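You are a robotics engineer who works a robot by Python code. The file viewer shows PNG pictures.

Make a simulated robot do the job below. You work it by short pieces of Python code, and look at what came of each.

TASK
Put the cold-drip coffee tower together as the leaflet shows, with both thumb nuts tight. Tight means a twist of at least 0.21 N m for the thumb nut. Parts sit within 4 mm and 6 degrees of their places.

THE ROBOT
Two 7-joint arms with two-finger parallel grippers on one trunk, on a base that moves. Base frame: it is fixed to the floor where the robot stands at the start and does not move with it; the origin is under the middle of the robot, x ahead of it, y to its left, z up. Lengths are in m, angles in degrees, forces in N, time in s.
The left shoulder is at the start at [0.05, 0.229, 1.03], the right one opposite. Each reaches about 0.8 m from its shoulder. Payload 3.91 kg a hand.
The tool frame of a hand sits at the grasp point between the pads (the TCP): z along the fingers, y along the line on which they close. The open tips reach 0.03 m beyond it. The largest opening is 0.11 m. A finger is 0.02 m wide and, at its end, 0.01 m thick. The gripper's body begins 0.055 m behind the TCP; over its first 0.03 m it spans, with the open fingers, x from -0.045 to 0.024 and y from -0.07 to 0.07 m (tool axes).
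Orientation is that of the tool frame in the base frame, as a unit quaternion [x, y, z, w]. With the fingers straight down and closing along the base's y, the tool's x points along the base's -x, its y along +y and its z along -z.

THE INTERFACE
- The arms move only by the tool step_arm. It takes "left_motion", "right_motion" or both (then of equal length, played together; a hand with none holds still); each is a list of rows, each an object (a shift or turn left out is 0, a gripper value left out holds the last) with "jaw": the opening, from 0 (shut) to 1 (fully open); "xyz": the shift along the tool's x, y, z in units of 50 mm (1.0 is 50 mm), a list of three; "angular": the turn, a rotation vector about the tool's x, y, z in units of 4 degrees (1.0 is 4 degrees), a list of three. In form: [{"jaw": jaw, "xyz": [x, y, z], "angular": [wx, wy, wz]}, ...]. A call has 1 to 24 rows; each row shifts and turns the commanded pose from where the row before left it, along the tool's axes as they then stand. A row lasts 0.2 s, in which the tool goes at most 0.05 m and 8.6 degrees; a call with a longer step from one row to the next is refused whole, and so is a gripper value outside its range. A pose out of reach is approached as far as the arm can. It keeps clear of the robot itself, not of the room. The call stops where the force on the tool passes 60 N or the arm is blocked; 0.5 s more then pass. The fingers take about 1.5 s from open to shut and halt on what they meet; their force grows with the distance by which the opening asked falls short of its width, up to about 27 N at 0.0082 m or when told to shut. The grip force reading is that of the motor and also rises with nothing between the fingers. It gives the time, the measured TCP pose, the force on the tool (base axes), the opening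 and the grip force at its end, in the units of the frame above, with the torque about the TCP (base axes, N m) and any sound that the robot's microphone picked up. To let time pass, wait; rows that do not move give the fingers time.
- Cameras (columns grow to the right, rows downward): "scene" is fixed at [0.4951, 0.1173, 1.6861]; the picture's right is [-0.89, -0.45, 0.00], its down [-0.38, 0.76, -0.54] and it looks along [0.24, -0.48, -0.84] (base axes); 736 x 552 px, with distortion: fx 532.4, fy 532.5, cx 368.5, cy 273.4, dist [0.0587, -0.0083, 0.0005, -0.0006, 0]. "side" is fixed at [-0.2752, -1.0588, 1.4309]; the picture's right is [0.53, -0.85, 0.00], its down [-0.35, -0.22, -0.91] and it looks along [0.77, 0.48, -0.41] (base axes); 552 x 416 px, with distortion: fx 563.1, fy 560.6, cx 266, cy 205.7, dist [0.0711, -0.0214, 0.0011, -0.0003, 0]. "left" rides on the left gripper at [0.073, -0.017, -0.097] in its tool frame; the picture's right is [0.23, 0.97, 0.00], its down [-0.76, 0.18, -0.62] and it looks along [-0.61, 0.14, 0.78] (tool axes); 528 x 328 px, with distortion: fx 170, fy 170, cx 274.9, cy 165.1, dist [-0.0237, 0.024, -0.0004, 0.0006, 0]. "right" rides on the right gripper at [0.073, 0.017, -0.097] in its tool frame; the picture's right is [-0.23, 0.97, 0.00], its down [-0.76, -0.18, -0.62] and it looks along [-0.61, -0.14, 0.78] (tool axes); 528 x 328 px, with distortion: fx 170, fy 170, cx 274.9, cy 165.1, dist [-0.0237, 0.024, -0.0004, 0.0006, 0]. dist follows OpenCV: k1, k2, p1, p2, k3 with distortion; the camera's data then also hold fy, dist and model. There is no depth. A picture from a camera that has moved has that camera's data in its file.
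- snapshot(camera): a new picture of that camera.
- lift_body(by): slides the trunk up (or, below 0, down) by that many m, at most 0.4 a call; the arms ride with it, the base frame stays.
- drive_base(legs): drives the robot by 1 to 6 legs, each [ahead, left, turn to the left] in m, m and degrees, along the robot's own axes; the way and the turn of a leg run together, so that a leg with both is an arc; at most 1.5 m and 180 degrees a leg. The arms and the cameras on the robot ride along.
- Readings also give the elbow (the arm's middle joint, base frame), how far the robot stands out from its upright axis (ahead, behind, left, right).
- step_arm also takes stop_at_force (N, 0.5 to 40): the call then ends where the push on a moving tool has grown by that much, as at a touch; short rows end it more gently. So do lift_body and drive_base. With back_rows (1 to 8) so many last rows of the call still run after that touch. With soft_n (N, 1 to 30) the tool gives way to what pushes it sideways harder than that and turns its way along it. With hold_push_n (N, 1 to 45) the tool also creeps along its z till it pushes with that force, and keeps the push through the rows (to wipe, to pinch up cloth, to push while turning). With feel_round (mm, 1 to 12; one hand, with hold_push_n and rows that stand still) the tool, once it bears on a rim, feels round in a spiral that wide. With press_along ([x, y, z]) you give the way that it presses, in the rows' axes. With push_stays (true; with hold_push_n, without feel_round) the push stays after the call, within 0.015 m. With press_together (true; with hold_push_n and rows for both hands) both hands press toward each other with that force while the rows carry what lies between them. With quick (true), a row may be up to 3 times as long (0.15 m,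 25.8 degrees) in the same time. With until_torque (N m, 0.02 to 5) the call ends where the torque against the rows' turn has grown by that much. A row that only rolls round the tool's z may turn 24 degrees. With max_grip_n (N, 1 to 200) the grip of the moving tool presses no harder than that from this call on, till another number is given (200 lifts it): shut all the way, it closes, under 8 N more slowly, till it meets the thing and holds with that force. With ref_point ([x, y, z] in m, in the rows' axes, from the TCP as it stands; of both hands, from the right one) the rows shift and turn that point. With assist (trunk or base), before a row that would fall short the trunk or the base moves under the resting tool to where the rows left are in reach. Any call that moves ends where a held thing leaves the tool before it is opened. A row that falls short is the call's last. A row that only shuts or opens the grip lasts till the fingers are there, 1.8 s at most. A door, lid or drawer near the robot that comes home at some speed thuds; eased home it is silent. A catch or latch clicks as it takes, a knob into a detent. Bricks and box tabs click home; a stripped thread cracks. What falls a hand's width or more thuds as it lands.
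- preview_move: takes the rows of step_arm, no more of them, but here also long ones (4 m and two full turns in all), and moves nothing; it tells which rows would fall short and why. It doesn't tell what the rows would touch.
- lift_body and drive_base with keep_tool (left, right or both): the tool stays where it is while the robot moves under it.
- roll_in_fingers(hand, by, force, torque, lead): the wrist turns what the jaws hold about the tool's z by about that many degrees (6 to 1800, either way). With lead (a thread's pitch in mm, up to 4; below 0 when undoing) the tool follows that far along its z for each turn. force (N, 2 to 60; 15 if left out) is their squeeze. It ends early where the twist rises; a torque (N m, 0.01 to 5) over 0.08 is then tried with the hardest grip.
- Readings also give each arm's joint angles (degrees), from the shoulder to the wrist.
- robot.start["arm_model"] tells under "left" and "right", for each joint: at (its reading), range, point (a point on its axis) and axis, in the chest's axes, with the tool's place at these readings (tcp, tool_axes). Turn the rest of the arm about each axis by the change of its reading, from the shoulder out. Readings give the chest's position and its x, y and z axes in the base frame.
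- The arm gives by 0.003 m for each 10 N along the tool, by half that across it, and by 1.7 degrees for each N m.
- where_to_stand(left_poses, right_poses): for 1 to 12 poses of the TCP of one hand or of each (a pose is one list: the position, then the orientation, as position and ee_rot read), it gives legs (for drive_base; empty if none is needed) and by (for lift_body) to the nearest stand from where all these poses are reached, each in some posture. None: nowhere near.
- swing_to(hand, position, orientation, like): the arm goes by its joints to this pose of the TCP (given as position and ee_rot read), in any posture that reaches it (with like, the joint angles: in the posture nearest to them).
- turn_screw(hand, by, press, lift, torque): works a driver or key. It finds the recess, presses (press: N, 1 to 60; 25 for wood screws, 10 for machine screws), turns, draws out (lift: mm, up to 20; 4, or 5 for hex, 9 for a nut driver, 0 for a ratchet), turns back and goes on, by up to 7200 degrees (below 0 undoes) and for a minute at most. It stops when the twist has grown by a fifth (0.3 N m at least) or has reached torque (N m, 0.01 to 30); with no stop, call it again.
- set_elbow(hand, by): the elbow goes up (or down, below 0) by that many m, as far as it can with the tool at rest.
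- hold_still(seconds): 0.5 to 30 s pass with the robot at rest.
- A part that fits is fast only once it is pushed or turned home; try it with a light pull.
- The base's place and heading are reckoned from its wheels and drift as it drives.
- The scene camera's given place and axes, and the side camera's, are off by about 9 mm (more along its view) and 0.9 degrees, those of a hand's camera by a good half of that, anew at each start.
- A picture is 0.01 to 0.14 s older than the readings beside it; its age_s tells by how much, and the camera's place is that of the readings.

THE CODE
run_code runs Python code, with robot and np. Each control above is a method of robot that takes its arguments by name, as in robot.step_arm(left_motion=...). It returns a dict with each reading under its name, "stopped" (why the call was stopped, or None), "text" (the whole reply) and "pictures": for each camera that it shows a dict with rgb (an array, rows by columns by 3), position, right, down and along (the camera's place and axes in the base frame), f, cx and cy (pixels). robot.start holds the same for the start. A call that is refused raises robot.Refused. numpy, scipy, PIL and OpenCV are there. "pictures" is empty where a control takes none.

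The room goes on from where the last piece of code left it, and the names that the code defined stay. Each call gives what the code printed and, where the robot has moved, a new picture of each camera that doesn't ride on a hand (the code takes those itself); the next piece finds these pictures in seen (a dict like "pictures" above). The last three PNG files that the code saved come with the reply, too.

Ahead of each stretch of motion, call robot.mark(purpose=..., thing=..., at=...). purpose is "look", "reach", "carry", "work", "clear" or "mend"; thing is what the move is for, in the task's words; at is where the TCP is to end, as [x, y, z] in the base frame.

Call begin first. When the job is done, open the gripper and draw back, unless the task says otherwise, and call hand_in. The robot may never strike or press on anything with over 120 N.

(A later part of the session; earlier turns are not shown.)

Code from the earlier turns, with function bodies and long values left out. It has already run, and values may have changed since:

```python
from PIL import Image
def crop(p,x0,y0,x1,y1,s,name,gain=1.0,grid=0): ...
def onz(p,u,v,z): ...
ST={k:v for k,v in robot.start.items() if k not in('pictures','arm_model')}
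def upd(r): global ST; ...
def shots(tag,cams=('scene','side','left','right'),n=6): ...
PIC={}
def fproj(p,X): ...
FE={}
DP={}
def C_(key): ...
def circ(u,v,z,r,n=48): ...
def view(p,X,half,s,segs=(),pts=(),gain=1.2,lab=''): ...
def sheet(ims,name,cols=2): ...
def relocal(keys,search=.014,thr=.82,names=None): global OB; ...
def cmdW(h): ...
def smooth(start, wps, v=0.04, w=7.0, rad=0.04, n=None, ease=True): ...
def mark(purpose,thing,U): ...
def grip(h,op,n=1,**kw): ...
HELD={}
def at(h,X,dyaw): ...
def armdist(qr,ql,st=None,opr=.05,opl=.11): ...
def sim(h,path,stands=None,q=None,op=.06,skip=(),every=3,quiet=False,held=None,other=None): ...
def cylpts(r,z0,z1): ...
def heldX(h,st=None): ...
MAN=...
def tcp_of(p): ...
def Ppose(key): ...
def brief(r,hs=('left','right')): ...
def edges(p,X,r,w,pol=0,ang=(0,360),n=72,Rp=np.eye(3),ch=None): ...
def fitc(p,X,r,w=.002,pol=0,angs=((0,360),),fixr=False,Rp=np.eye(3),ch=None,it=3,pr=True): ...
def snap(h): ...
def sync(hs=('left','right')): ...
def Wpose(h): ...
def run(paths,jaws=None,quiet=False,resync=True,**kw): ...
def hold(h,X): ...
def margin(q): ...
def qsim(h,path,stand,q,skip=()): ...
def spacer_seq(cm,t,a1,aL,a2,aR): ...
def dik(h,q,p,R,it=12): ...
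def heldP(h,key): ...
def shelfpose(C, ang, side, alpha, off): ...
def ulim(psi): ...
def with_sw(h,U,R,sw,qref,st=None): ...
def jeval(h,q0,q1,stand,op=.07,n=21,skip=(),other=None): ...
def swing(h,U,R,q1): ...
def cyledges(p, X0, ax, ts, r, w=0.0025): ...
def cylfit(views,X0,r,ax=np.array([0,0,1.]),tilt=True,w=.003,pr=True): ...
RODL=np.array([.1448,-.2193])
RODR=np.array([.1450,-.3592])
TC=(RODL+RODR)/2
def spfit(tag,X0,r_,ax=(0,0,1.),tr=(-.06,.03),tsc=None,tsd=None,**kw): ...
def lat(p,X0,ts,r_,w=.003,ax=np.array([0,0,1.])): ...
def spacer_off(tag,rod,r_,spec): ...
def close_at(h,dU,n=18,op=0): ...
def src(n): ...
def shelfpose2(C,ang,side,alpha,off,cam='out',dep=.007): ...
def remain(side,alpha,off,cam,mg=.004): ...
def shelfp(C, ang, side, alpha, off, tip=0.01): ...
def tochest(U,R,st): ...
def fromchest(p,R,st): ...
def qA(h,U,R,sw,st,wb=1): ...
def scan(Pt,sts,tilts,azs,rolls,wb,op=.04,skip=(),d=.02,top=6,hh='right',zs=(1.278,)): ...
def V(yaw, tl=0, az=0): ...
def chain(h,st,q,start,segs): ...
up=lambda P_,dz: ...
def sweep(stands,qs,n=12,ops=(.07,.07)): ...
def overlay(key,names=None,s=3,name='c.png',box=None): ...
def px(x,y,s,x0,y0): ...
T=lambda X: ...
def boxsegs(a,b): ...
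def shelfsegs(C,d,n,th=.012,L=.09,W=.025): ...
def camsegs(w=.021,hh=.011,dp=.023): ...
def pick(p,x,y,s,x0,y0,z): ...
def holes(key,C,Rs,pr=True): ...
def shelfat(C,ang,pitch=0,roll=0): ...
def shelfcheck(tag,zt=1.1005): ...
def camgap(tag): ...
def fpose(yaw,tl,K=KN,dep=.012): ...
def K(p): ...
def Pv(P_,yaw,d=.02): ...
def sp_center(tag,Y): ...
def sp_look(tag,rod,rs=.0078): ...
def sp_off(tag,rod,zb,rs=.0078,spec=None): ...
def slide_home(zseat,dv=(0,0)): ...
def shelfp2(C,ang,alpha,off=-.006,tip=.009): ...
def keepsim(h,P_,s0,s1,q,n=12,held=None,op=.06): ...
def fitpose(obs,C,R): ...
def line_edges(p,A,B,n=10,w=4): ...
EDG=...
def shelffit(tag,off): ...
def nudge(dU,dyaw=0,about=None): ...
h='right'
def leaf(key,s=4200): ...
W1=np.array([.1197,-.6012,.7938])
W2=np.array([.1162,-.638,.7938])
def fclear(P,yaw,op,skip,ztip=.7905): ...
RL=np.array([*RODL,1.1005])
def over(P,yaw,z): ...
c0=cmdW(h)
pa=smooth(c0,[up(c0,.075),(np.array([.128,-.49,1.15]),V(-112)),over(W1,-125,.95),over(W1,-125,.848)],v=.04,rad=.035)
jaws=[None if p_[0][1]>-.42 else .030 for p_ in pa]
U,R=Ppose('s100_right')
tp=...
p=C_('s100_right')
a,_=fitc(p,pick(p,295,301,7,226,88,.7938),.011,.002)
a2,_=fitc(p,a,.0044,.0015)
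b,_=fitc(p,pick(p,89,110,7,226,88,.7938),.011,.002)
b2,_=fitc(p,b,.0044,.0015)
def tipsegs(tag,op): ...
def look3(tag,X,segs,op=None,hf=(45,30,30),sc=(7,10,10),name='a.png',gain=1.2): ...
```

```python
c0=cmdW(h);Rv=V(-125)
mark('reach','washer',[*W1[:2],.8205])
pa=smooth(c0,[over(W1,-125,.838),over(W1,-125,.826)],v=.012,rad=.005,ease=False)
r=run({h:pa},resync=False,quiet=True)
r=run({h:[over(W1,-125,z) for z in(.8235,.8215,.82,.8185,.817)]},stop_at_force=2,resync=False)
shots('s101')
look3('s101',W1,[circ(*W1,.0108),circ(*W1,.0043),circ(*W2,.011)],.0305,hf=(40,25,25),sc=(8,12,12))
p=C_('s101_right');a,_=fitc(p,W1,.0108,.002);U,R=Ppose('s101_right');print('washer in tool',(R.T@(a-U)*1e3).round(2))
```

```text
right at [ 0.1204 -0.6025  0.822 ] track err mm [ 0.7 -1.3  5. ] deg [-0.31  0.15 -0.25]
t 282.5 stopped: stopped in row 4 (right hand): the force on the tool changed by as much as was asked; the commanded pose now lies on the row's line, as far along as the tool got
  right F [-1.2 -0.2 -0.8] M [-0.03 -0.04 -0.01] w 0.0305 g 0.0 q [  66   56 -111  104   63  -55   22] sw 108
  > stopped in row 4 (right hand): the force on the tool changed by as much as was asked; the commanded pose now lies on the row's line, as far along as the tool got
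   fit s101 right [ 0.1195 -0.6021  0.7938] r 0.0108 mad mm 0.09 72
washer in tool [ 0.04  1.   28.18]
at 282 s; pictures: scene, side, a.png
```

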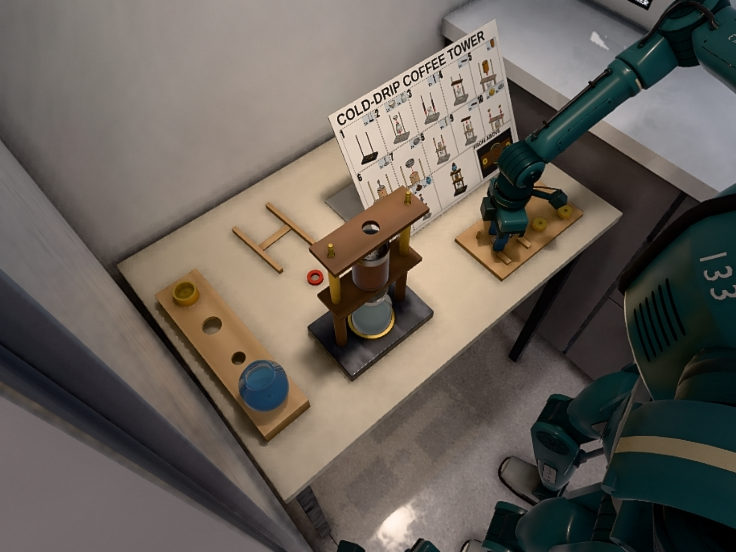

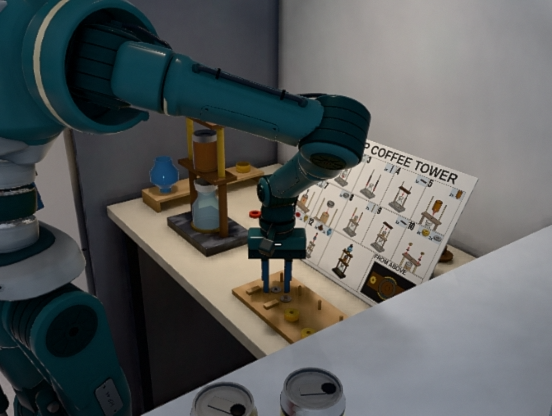

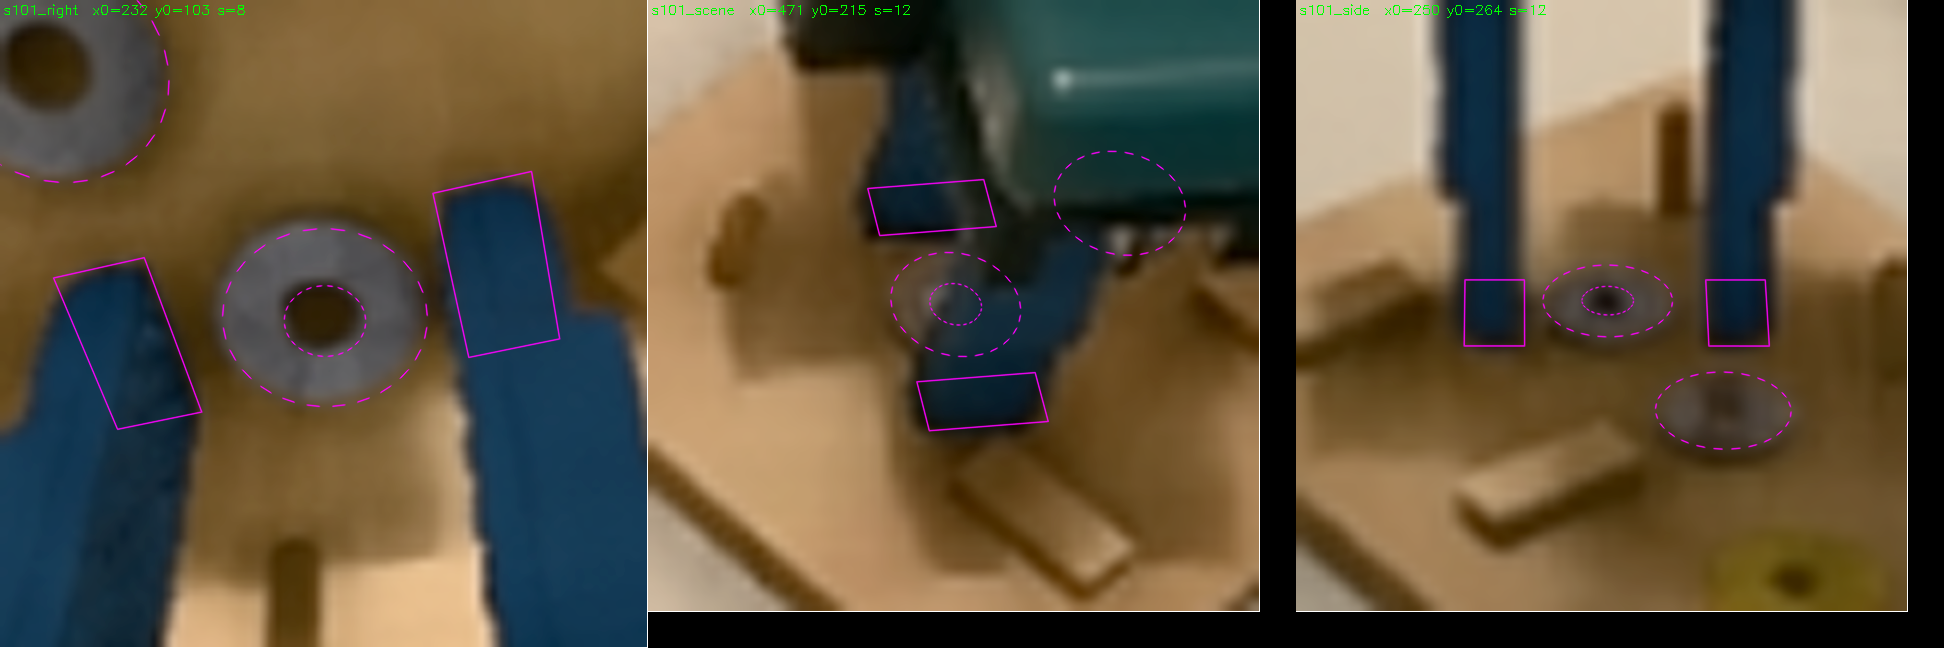

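```python
for k in('s100_right','s101_right'):
    p=C_(k);a,ra=fitc(p,W1,.0108,.0015,pr=False);b,rb=fitc(p,W2,.0108,.0015,pr=False);a2,ra2=fitc(p,a,.0043,.001,pr=False)
    print(k,'r',round(ra*1e3,3),round(rb*1e3,3),round(ra2*1e3,3),'dist',round(np.linalg.norm(a-b)*1e3,3),'cam height',round(p['position'][2]-.7938,4),a.round(4),b.round(4))
for i in range(3):
    r=upd(robot.snapshot(camera='right'));print({k:v for k,v in r.items() if 'force' in k and 'right' in k})
crop(PIC['s101_side'],255,270,300,305,24,'a.png',1.5)
crop(PIC['s101_right'],225,110,320,180,14,'b.png',1.5)
```

```text
s100_right r 10.836 10.827 4.19 dist 36.866 cam height 0.1516 [ 0.1198 -0.6012  0.7938] [ 0.1164 -0.6379  0.7938]
s101_right r 10.766 10.765 4.267 dist 36.655 cam height 0.1247 [ 0.1195 -0.6021  0.7938] [ 0.1161 -0.6386  0.7938]
{}
{}
{}
at 282 s; pictures: a.png, b.png
```

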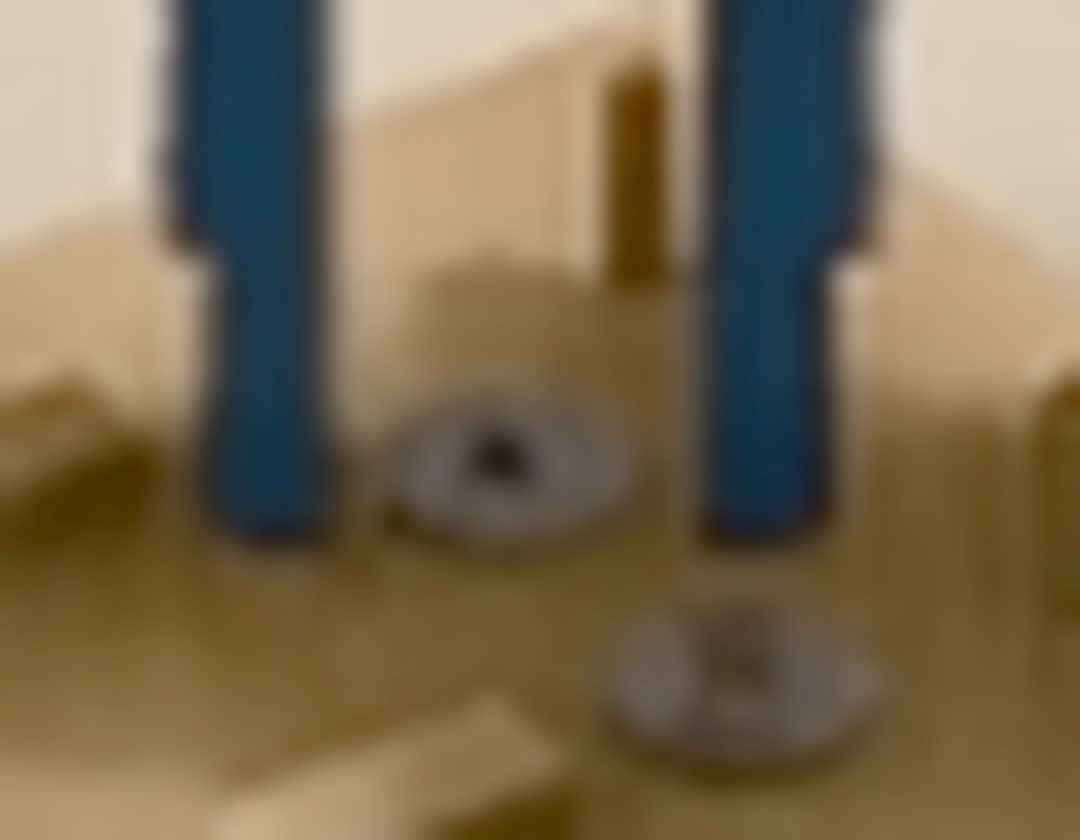

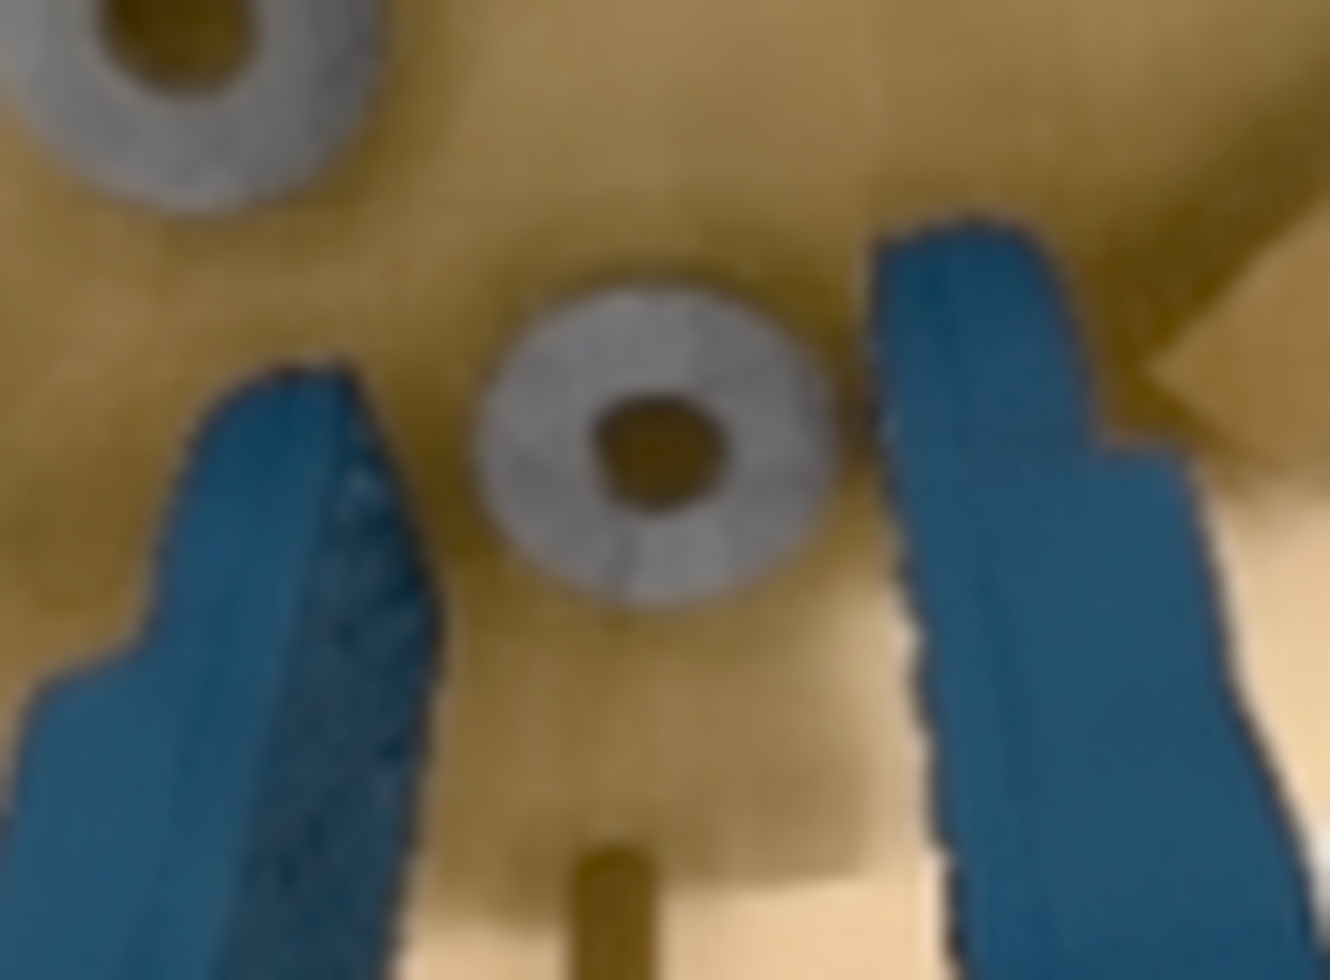

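```python
p_,R_=cmdW(h)
dd=R_@np.array([0,.0007,0]);dd[2]=0
r=run({h:[(p_+dd-[0,0,.0009*k],R_) for k in range(1,6)]},stop_at_force=3.5,resync=False)
shots('s102',('right',))
p=C_('s102_right');a,ra=fitc(p,W1,.0108,.0015);b,rb=fitc(p,W2,.0108,.0015);U,R=Ppose('s102_right');print('washer in tool',(R.T@(a-U)*1e3).round(2),np.linalg.norm(a-b))
```

```text
right at [ 0.1202 -0.6024  0.8219] track err mm [ 0.3 -0.2  4.4] deg [-0.   -0.01 -0.03]
t 283.5 stopped: stopped in row 2 (right hand): the force on the tool changed by as much as was asked; the commanded pose now lies on the row's line, as far along as the tool got
  right F [ 0.1  0.4 -0.4] M [ 0.01 -0.01  0.03] w 0.0305 g 0.1 q [  66   56 -111  104   62  -55   22] sw 108
  > stopped in row 2 (right hand): the force on the tool changed by as much as was asked; the commanded pose now lies on the row's line, as far along as the tool got
   fit s102 right [ 0.1195 -0.6023  0.7938] r 0.0107 mad mm 0.06 72
   fit s102 right [ 0.116  -0.6386  0.7938] r 0.0107 mad mm 0.1 72
washer in tool [ 0.16  0.64 28.09] 0.03651503796885691
at 284 s; pictures: scene, side
```

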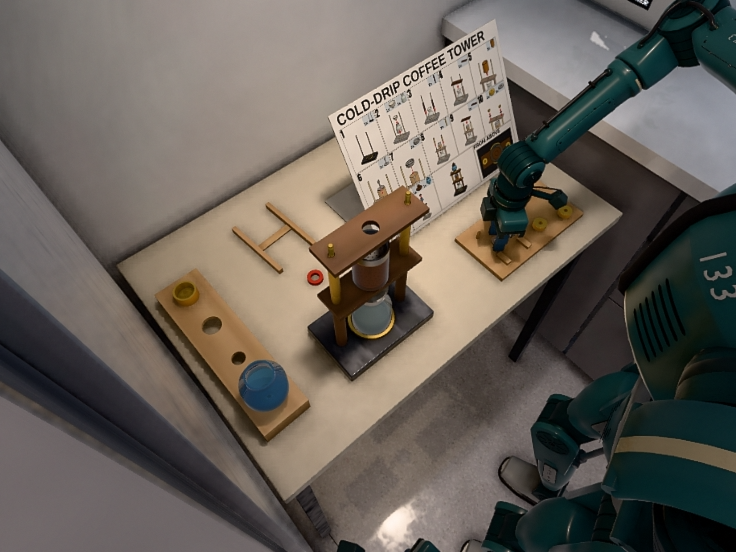

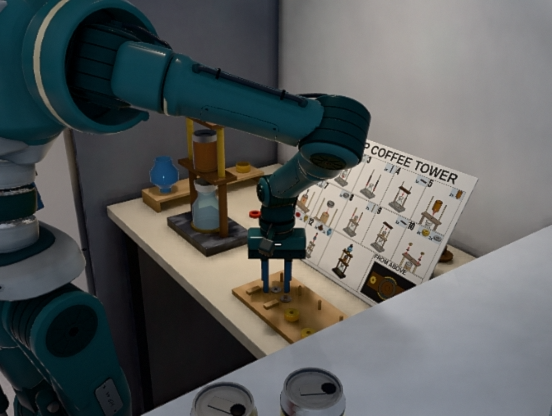

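```python
r=close_at(h,np.array([0,0,-.00065]),n=200)
shots('s103')
p=C_('s103_right');a,ra=fitc(p,W1,.0108,.0015,angs=((20,90),(200,270)),fixr=True);a2,_=fitc(p,a,.0043,.001);b,rb=fitc(p,W2,.0108,.0015);U,R=Ppose('s103_right');print('washer in tool',(R.T@(a2-U)*1e3).round(2),np.linalg.norm(a2-b),U)
look3('s103',W1,[circ(*a2,.0108),circ(*a2,.0043),circ(*W2,.011)],ST['right_gripper_width'],hf=(40,25,25),sc=(8,12,12))
```

```text
t 284.2 stopped: None
  right F [-2.5 -2.3 10.7] M [ 0.08  0.01 -0.02] w 0.0206 g 26.7 q [  66   56 -111  104   62  -55   22] sw 108
   fit s103 right [ 0.1204 -0.6015  0.7938] r 0.0108 mad mm 0.15 28
   fit s103 right [ 0.1201 -0.6015  0.7938] r 0.0042 mad mm 0.09 72
   fit s103 right [ 0.1167 -0.6381  0.7938] r 0.0108 mad mm 0.11 72
washer in tool [ 0.11  0.03 28.42] 0.03674779342221236 [ 0.1202 -0.6013  0.8222]
at 284 s; pictures: scene, side, a.png
```

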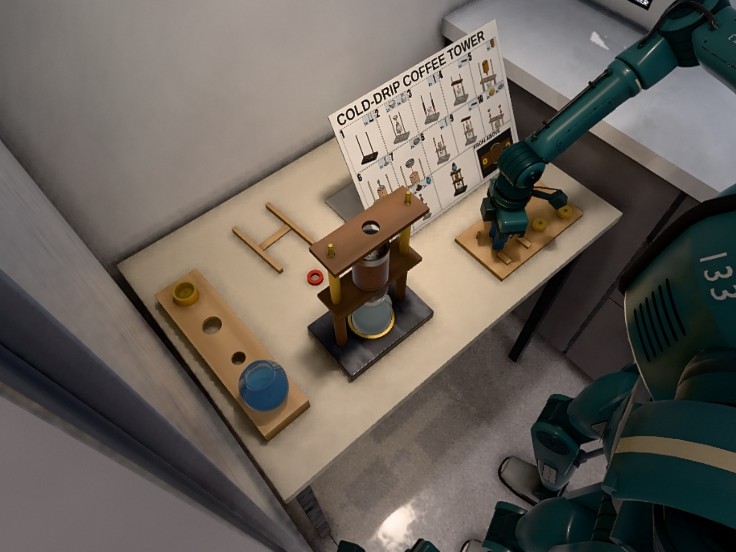

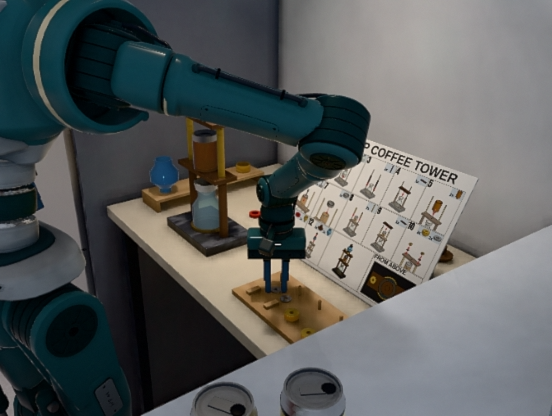

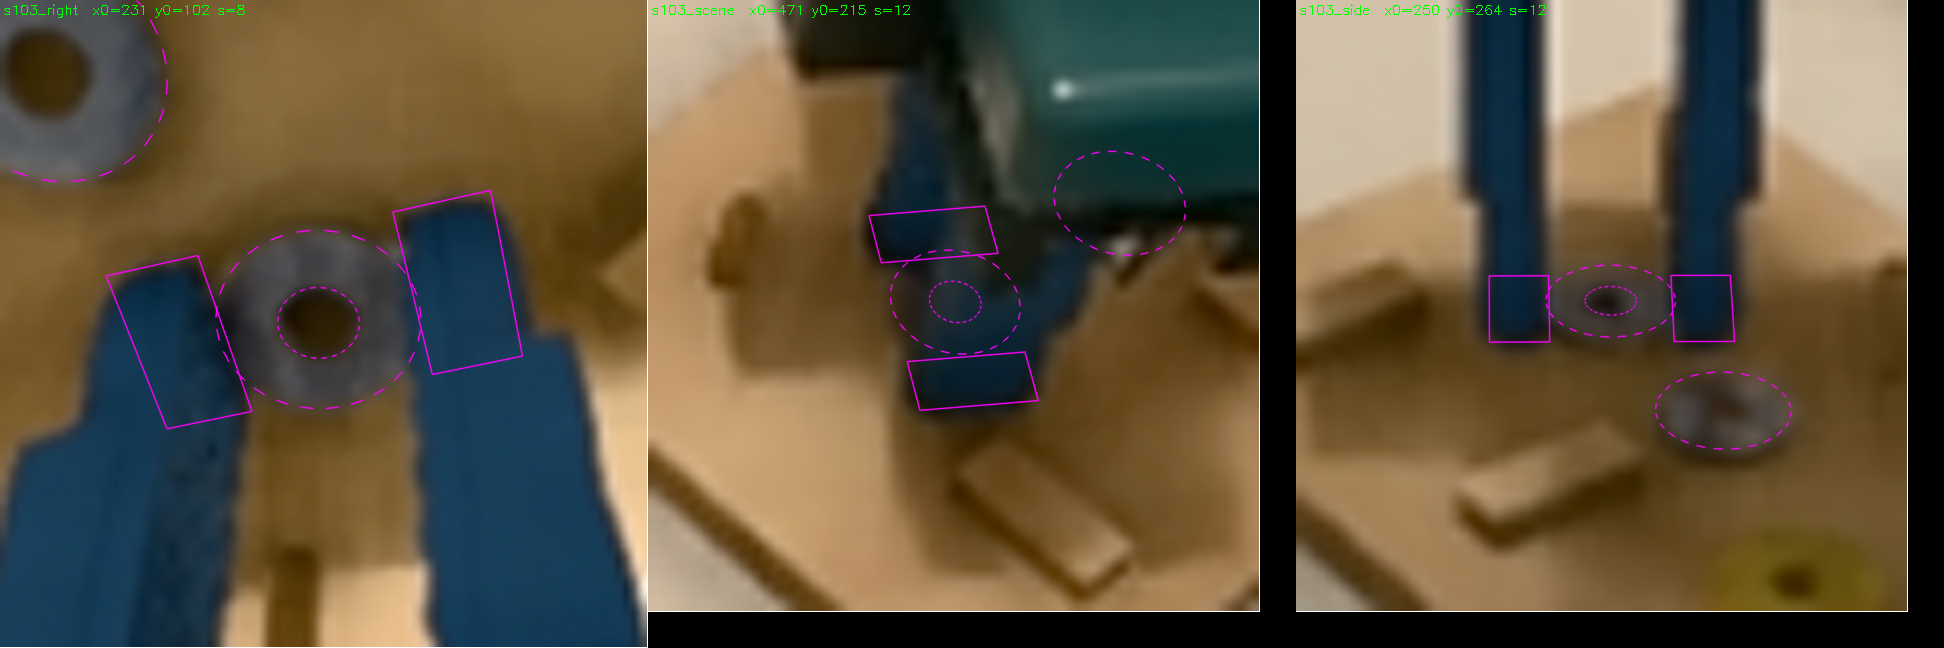

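```python
HELD[h]=(np.array([.0001,0,.0284]),Wpose(h)[1])
c0=cmdW(h);PL=over(RL,-110,1.1005+.0315+.026)
pa=smooth(c0,[up(c0,.05)],v=.012)
pb=smooth(pa[-1],[over(W1,-125,.98),(np.array([.125,-.52,1.15]),V(-118)),(np.array([.138,-.36,1.178]),V(-112)),up(PL,.012),PL],v=.035,rad=.04)
sim(h,pb,op=.021,every=4,skip=('w1',))
mark('carry','washer',PL[0]-[0,0,.045])
r=run({h:pa[:-1]+pb},resync=False)
shots('s104',n=10)
def tsegs(): return [circ(*RODL,1.1005,.0035),circ(*RODR,1.1005,.0035),circ(*RODL,1.0795,.0048),circ(*RODR,1.0795,.0048),circ(*TC[:2],1.0795,.0124),np.array([[TC[0]+a*.0287,TC[1]+b*.0865,1.0795] for a,b in((1,1),(1,-1),(-1,-1),(-1,1),(1,1))])]
U,R=Ppose('s104_right');X=U+R@HELD[h][0]
look3('s104',RL+[0,0,.012],tsegs()+[circ(*X,.0108),circ(*X,.0043)],ST['right_gripper_width'],hf=(40,25,25),sc=(8,12,12))
Image.fromarray(view(C_('s104_right'),[*TC[:2],1.09],150,4,tsegs())).save('b.png')
```

```text
3 [ 0.12  -0.594  0.993] [  85   68 -103  123   78  -76   19] sw 97 err 0.0 (0.183, 'shU') (0.152, 'pg0')  0.338
   7 [ 0.124 -0.536  1.116] [ 98  58 -93 122  96 -91  21] sw 92 err 0.0 (0.191, 'self') (0.141, 'shU')  0.338
   11 [ 0.133 -0.418  1.168] [102  35 -90 106 102 -94  23] sw 93 err 0.0 (0.183, 'shU') (0.058, 'rodR')  0.338
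   15 [ 0.142 -0.282  1.174] [102   9 -90  79 101 -94  19] sw 96 err 0.0 (0.153, 'self') (0.063, 'rodL')  0.338
   18 [ 0.145 -0.219  1.158] [100  -3 -91  62  99 -93  13] sw 97 err 0.0 (0.125, 'self') (0.029, 'rodL')  0.309
  worst arm (0.125, 'self') hand (0.029, 'rodL') held (9, '') arms 0.309 err 0.0 end [100  -3 -91  62  99 -93  13] sw 97
right at [ 0.1436 -0.2199  1.1574] track err mm [-1.2 -0.6 -0.6] deg [-0.18 -0.28 -0.13]
t 289.5 stopped: None
  right F [-0.2 -0.7  0.9] M [-0.    0.03  0.  ] w 0.0193 g 27.1 q [ 99  -4 -90  62  99 -94  14] sw 96
at 289 s; pictures: scene, side, a.png, b.png
```

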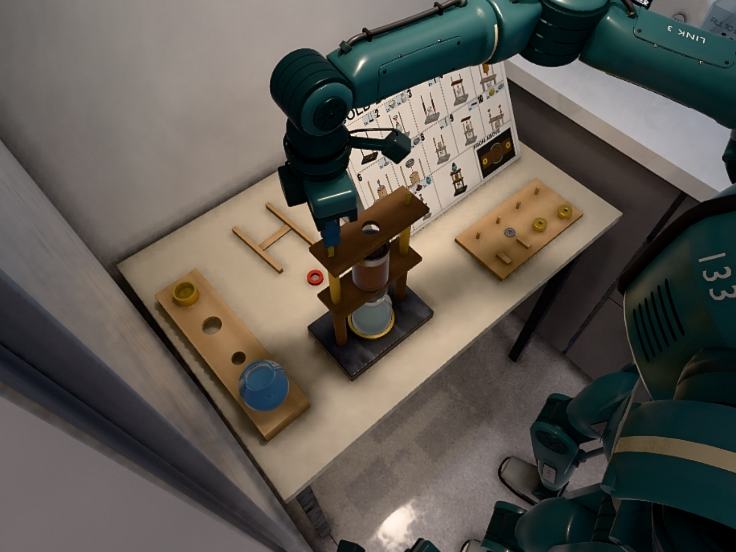

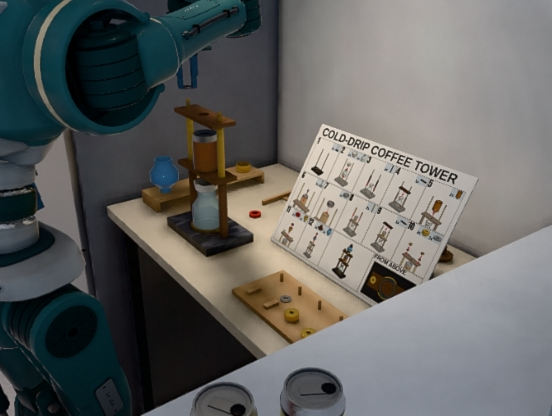

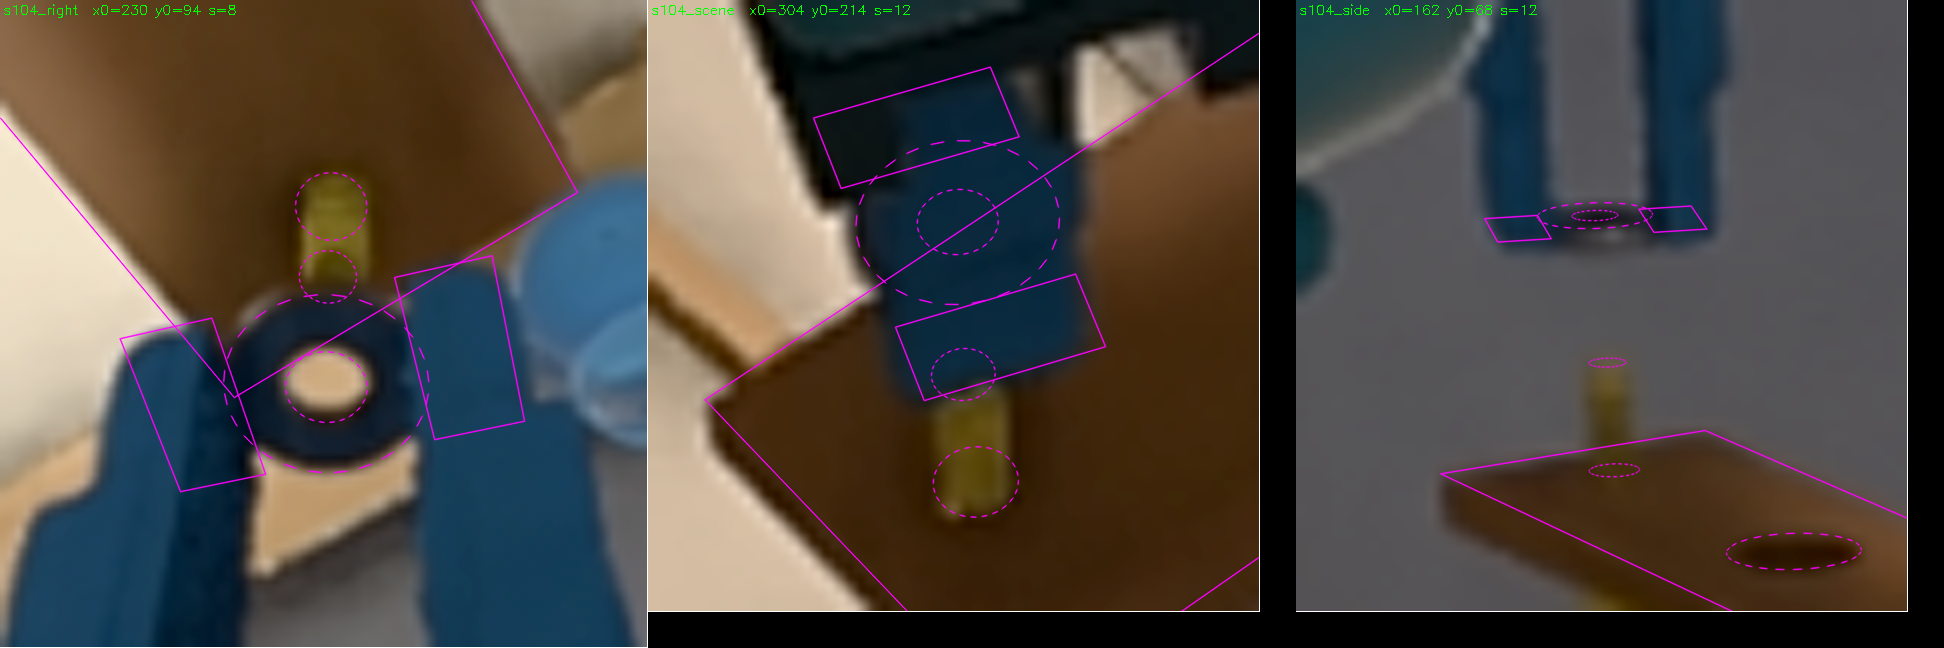

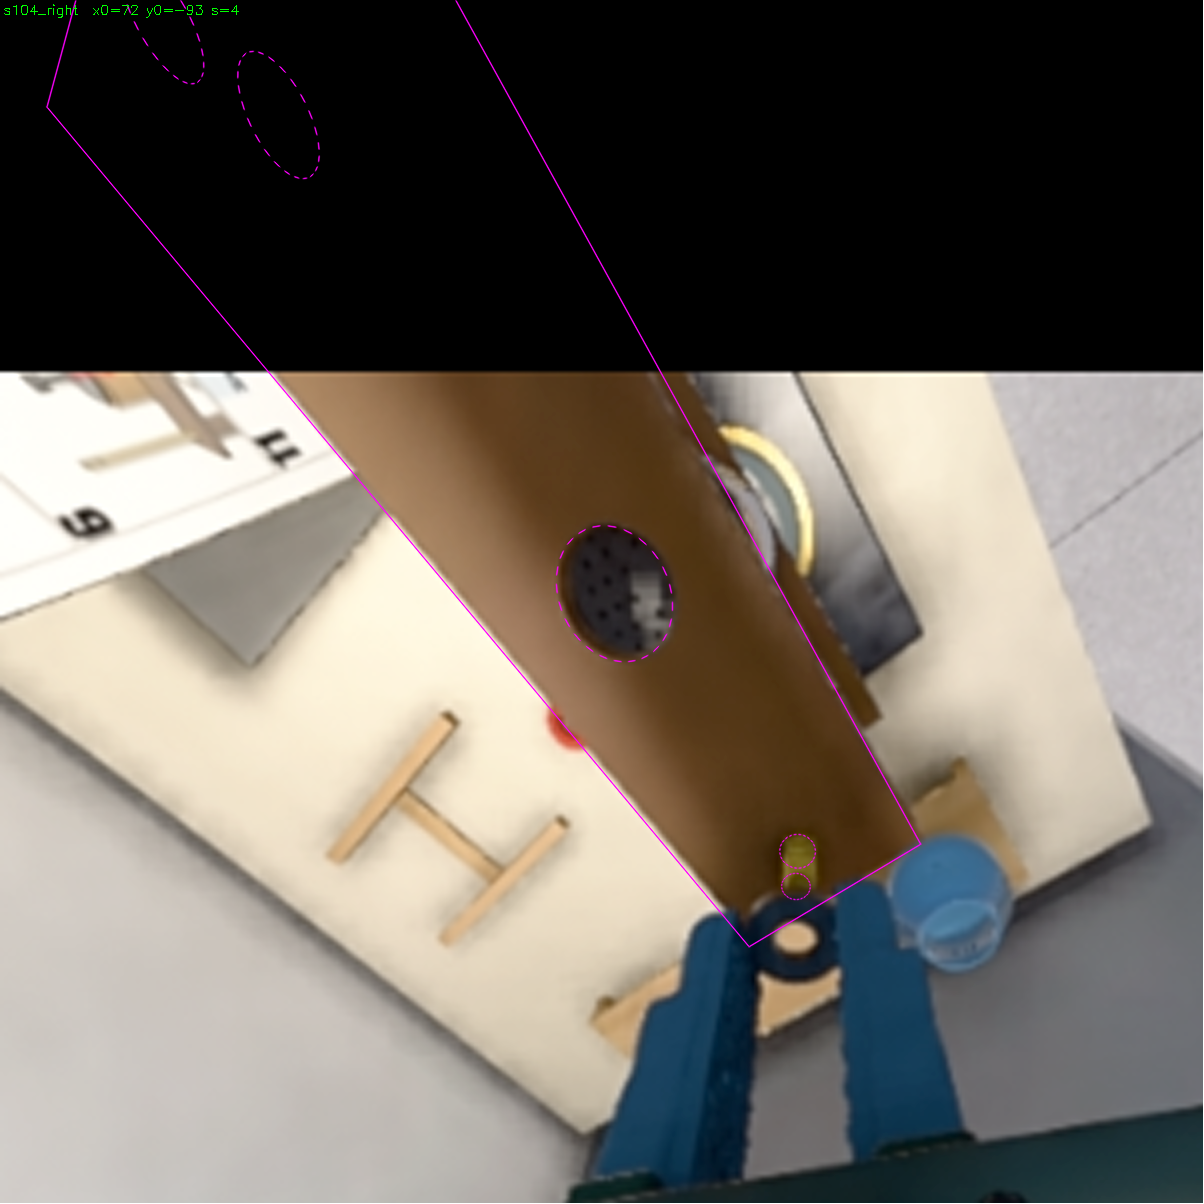

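```python
print(EDG)
print('scene cam',C_('s104_scene')['position'],C_('s104_scene')['right'],'side',C_('s104_side')['position'])
sheet([view(C_('s104_right'),RL+[0,0,.012],26,18,[],gain=1.8),view(C_('s100_scene'),RL-[0,0,.01],18,26,[circ(*RODL,1.1005,.004),circ(*RODL,1.0795,.0048)],gain=1.5)],'a.png',2)
```

```text
{'scene': [((-0.083, -0.0287, 0), (-0.05, -0.0287, 0)), ((-0.0865, -0.025, 0), (-0.0865, 0.02, 0)), ((-0.055, 0.0287, 0.01), (-0.025, 0.0287, 0.01)), ((0.045, 0.0287, 0.01), (0.058, 0.0287, 0.01)), ((0.074, 0.0287, 0.01), (0.084, 0.0287, 0.01)), ((0.0865, -0.012, 0), (0.0865, 0.024, 0))], 'side': [((-0.08, -0.0287, 0), (-0.045, -0.0287, 0)), ((0.02, -0.0287, 0), (0.082, -0.0287, 0)), ((0.02, 0.0287, 0.01), (0.08, 0.0287, 0.01)), ((0.0865, -0.026, 0.01), (0.0865, -0.008, 0.01)), ((0.0865, 0.008, 0.01), (0.0865, 0.026, 0.01)), ((0.0865, -0.0287, 0.003), (0.0865, -0.0287, 0.007))]}
scene cam [-0.2006  0.0007  1.6763] [-0.6442 -0.7649 -0.0053] side [-0.4437 -1.3719  1.4208]
at 289 s; pictures: a.png
```

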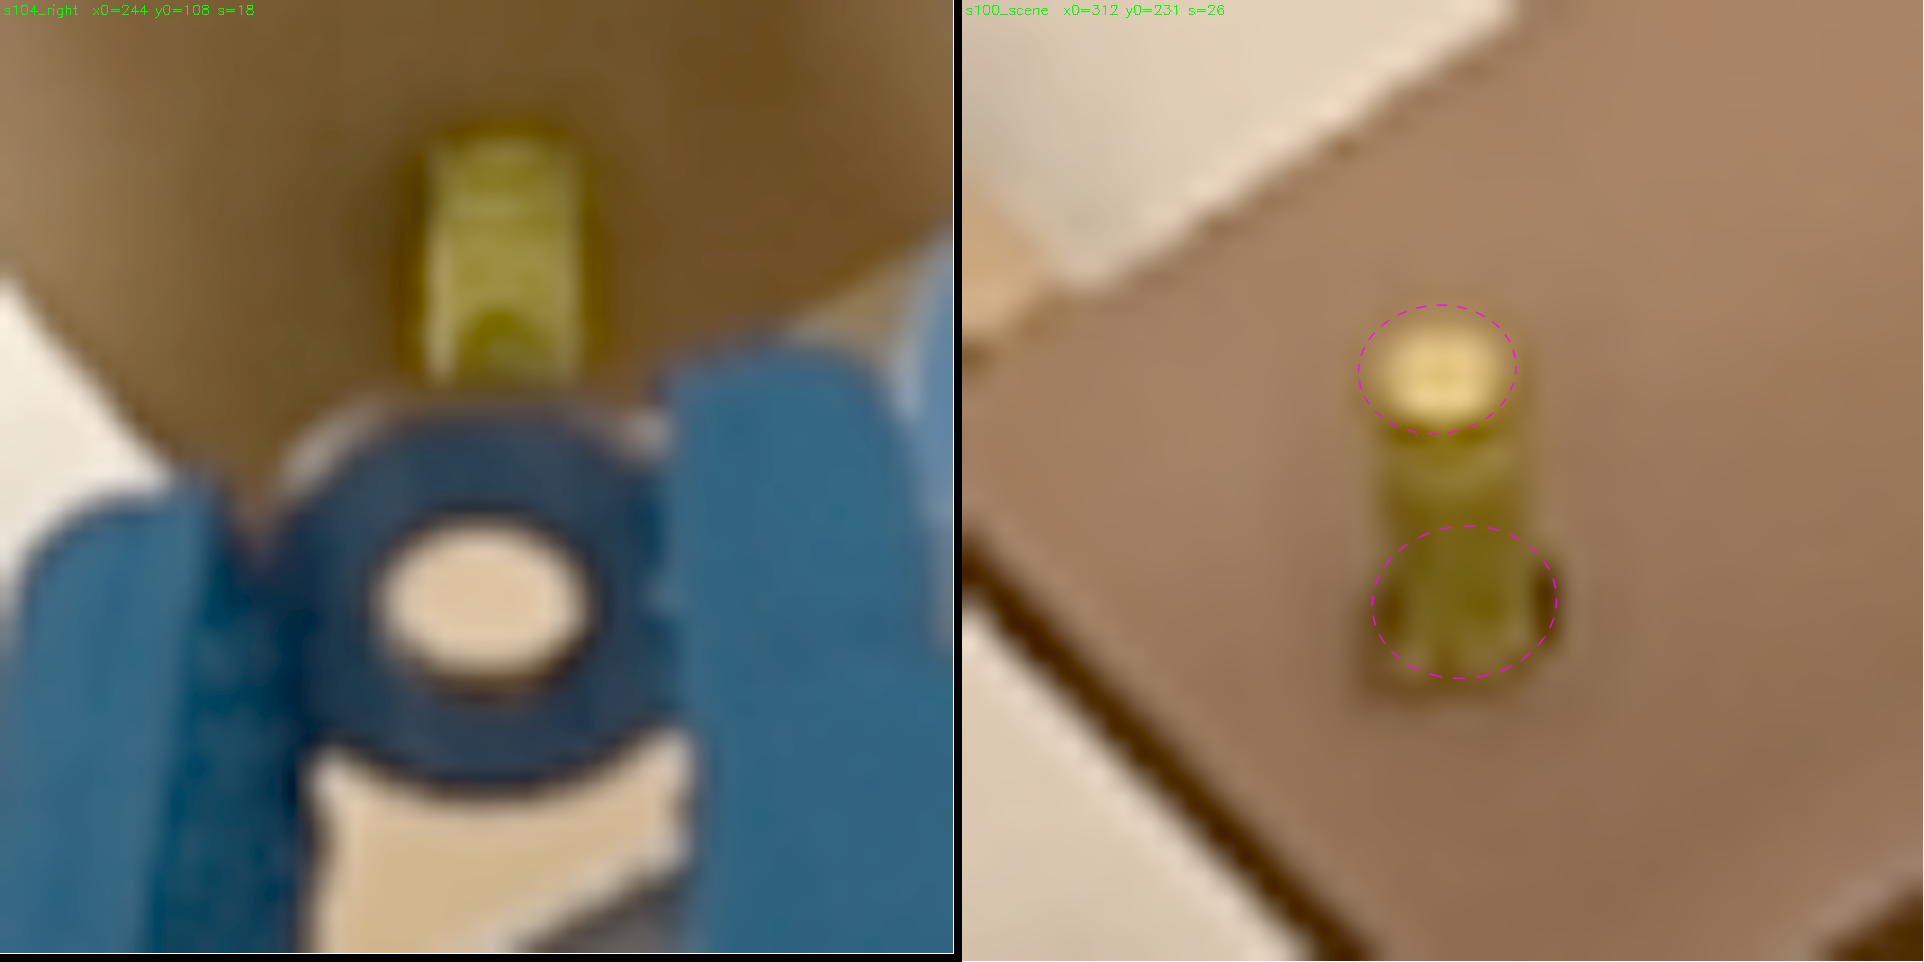

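```python
ZS=1.0792
# shelf pose from the fixed cameras (unobstructed picture)
def shelf_world(tag):
    C=np.array([*TC[:2],ZS]);a=0.
    E={'scene':[((-.0287,-.075,-.01),(-.0287,.08,-.01)),((.0287,-.075,0),(.0287,.08,0)),((-.024,.0865,-.01),(.024,.0865,-.01)),((-.024,-.0865,0),(.015,-.0865,0))],
       'side':[((-.0287,-.06,-.01),(-.0287,-.035,-.01)),((.0287,-.08,0),(.0287,-.03,0)),((-.024,-.0865,-.01),(-.012,-.0865,-.01))]}
    for c,es in E.items():
        p=C_(tag+'_'+c)
        for A,B in es:
            A,B=C+np.array(A),C+np.array(B);o=[]
            for t,uv,nn in line_edges(p,A,B,n=14,w=2.5):
                X=onz(p,*uv,A[2]);d=X-(A+(B-A)*t);k=0 if abs((B-A)[0])<1e-6 else 1;o.append((t,d[k]*1e3))
            o=np.array(o);print(c,(A-C).round(3),'axis',k,'med',np.median(o[:,1]).round(2),'ends',np.median(o[:5,1]).round(2),np.median(o[-5:,1]).round(2))
    fitc(C_(tag+'_scene'),C,.0124,.002)
    for rod in(RODL,RODR): fitc(C_(tag+'_scene'),[*rod,1.1005],.003,.0015,pol=-1)
shelf_world('s100')
def fingers_off(tag,rod,op,zs=(.016,.026)):
    U,R=Ppose(tag+'_right');A=[];y=[]
    for c in('scene','side'):
        p=C_(tag+'_'+c);d=U-p['position'];n=np.cross(d,[0,0,1.]);n/=np.linalg.norm(n);rr=.01*abs(R[:,0]@n)+.005*abs(R[:,1]@n);o=[]
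        for sy in(1,-1):
            if c=='scene' and (sy*R[:,1])@d>0: continue
            X=U+R@np.array([0,sy*(op/2+.005),0]);a=lat(p,X,np.linspace(*zs,8),rr,.003,ax=R[:,2])
            if a: o.append(a['med']*np.sign(a['n']@n[:2]));print('  ',c,sy,'off',round(o[-1]*1e3,2),'r',round(a['r']*1e3,2),'exp',round(rr*1e3,2),'sd',round(a['sd']*1e3,2))
        if o: A.append(n[:2]);y.append(np.mean(o))
    d=np.linalg.lstsq(np.array(A),np.array(y),rcond=None)[0];print('  real-read mm',(d*1e3).round(2));return d
fingers_off('s104',RODL,.0193+.001,zs=(.022,.029))
for c in('right','scene','side'):
    a=lat(C_('s104_'+c),[*RODL,1.08],np.linspace(.004,.016,8) if c!='side' else np.linspace(.009,.017,6),.004,.003);print(c,'rod',a)
```

```text
scene [-0.029 -0.075 -0.01 ] axis 0 med 0.46 ends 0.61 0.39
scene [ 0.029 -0.075  0.   ] axis 0 med 0.04 ends 0.43 -0.3
scene [-0.024  0.086 -0.01 ] axis 1 med -0.13 ends -0.1 -0.07
scene [-0.024 -0.087  0.   ] axis 1 med -0.03 ends -0.16 0.15
side [-0.029 -0.06  -0.01 ] axis 0 med 0.86 ends 1.58 0.5
side [ 0.029 -0.08   0.   ] axis 0 med -8.65 ends -9.29 8.87
side [-0.024 -0.087 -0.01 ] axis 1 med -9.5 ends -9.49 -11.1
   fit s100 scene [ 0.1449 -0.2892  1.0792] r 0.0123 mad mm 0.15 72
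   fit s100 scene [ 0.1443 -0.2193  1.1005] r 0.0027 mad mm 0.06 72
   fit s100 scene [ 0.1451 -0.3586  1.1005] r 0.0026 mad mm 0.1 72
   scene 1 off -1.61 r 10.71 exp 10.85 sd 0.07
   side 1 off 1.04 r 6.46 exp 6.16 sd 0.08
   side -1 off 1.31 r 6.7 exp 6.16 sd 0.02
  real-read mm [1.73 0.8 ]
right rod {'n': array([ 0.8049, -0.5934]), 'a': np.float64(-0.0006020416019711735), 'b': np.float64(-0.01853259892064907), 'med': -0.0007866870735388741, 'r': 0.004182995004048061, 'k': 8, 'sd': 4.39014883591739e-06}
scene rod {'n': array([-0.5377, -0.8431]), 'a': np.float64(-0.00018770212389664838), 'b': np.float64(0.0476736553667951), 'med': 0.00023858409431915754, 'r': 0.003994967222627403, 'k': 8, 'sd': 4.0673562722172985e-05}
side rod {'n': array([ 0.8907, -0.4545]), 'a': np.float64(-0.0008830502887504334), 'b': np.float64(0.039259858166201506), 'med': -0.0003976305040482665, 'r': 0.004418132801721878, 'k': 6, 'sd': 5.855644307893289e-05}
at 289 s; pictures: none, as the robot has not moved
```

```python
def rod_off(tag,rod,op,off=None,zs=(.022,.029),tr=(.004,.016),use=('right','scene','side')):
    U,R=Ppose(tag+'_right');X=U+R@(HELD[h][0] if off is None else np.array(off));A=[];y=[]
    for c in use:
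        p=C_(tag+'_'+c);a=lat(p,[*rod,1.08],np.linspace(*tr,8),.004,.003)
        if a is None: print(c,'no rod');continue
        n=a['n'];o=[]
        if c=='right': o=[0.]
        else:
            d=U-p['position'];n3=np.r_[n,0];rr=.01*abs(R[:,0]@n3)+.005*abs(R[:,1]@n3)
            for sy in(1,-1):
                if c=='scene' and (sy*R[:,1])@d>0: continue
                b=lat(p,U+R@np.array([0,sy*(op/2+.005),0]),np.linspace(*zs,8),rr,.003,ax=R[:,2])
                if b: o.append(b['med']*np.sign(b['n']@n));print('   ',c,'finger',sy,round(o[-1]*1e3,2),'r',round(b['r']*1e3,2),'/',round(rr*1e3,2),'sd',round(b['sd']*1e3,2))
        if not o: continue
        w={'right':1,'scene':1,'side':.5}[c];A.append(n*w);y.append((np.mean(o)-a['med'])*w);print('   ',c,'n',n.round(2),'rod',round(a['med']*1e3,2),'r',round(a['r']*1e3,2),'rel',round(y[-1]/w*1e3,2))
    d=np.linalg.lstsq(np.array(A),np.array(y),rcond=None)[0];e=X[:2]+d-rod;print(tag,'real-read',(d*1e3).round(2),'held-rod mm',(e*1e3).round(2),'z',X[2].round(4),'res',((np.array(A)@d-y)*1e3).round(2));return e
e=rod_off('s104',RODL,.0203)
c0=cmdW(h);P2=nudge([-e[0],-e[1],-.0235])
r=run({h:smooth(c0,[P2],v=.01)},resync=False)
shots('s105',n=10);U,R=Ppose('s105_right');X=U+R@HELD[h][0]
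e=rod_off('s105',RODL,.0203,tr=(.003,.01))
look3('s105',RL,tsegs()[:3]+[circ(*X,.0108),circ(*X,.0043)],None,hf=(24,22,20),sc=(13,14,15),gain=1.7)
```

```text
right n [ 0.8  -0.59] rod -0.79 r 4.18 rel 0.79
    scene finger 1 -1.61 r 10.71 / 10.84 sd 0.07
    scene n [-0.54 -0.84] rod 0.24 r 3.99 rel -1.84
    side finger 1 1.04 r 6.46 / 6.17 sd 0.08
    side finger -1 1.31 r 6.7 / 6.17 sd 0.02
    side n [ 0.89 -0.45] rod -0.42 r 4.2 rel 1.6
s104 real-read [1.86 1.02] held-rod mm [0.77 0.19] z 1.129 res [ 0.1  -0.02 -0.2 ]
right at [ 0.1443 -0.2204  1.1338] track err mm [ 0.3 -1.  -0.7] deg [-0.04 -0.07 -0.13]
t 290.6 stopped: None
  right F [-0.6  0.7 -0.3] M [-0.01 -0.05  0.02] w 0.0193 g 26.8 q [ 97  -3 -91  64  97 -92  15] sw 95
    right n [ 0.81 -0.59] rod 0.41 r 4.38 rel -0.41
    scene finger 1 -1.48 r 10.47 / 10.83 sd 0.07
    scene n [-0.53 -0.85] rod -1.51 r 5.44 rel 0.03
    side finger 1 0.29 r 6.06 / 6.17 sd 0.08
    side finger -1 1.26 r 6.75 / 6.17 sd 0.02
    side n [ 0.89 -0.45] rod -0.36 r 3.87 rel 1.14
s105 real-read [-0.08  0.07] held-rod mm [-0.54 -1.2 ] z 1.1054 res [ 0.31 -0.05 -0.62]
at 291 s; pictures: scene, side, a.png
```

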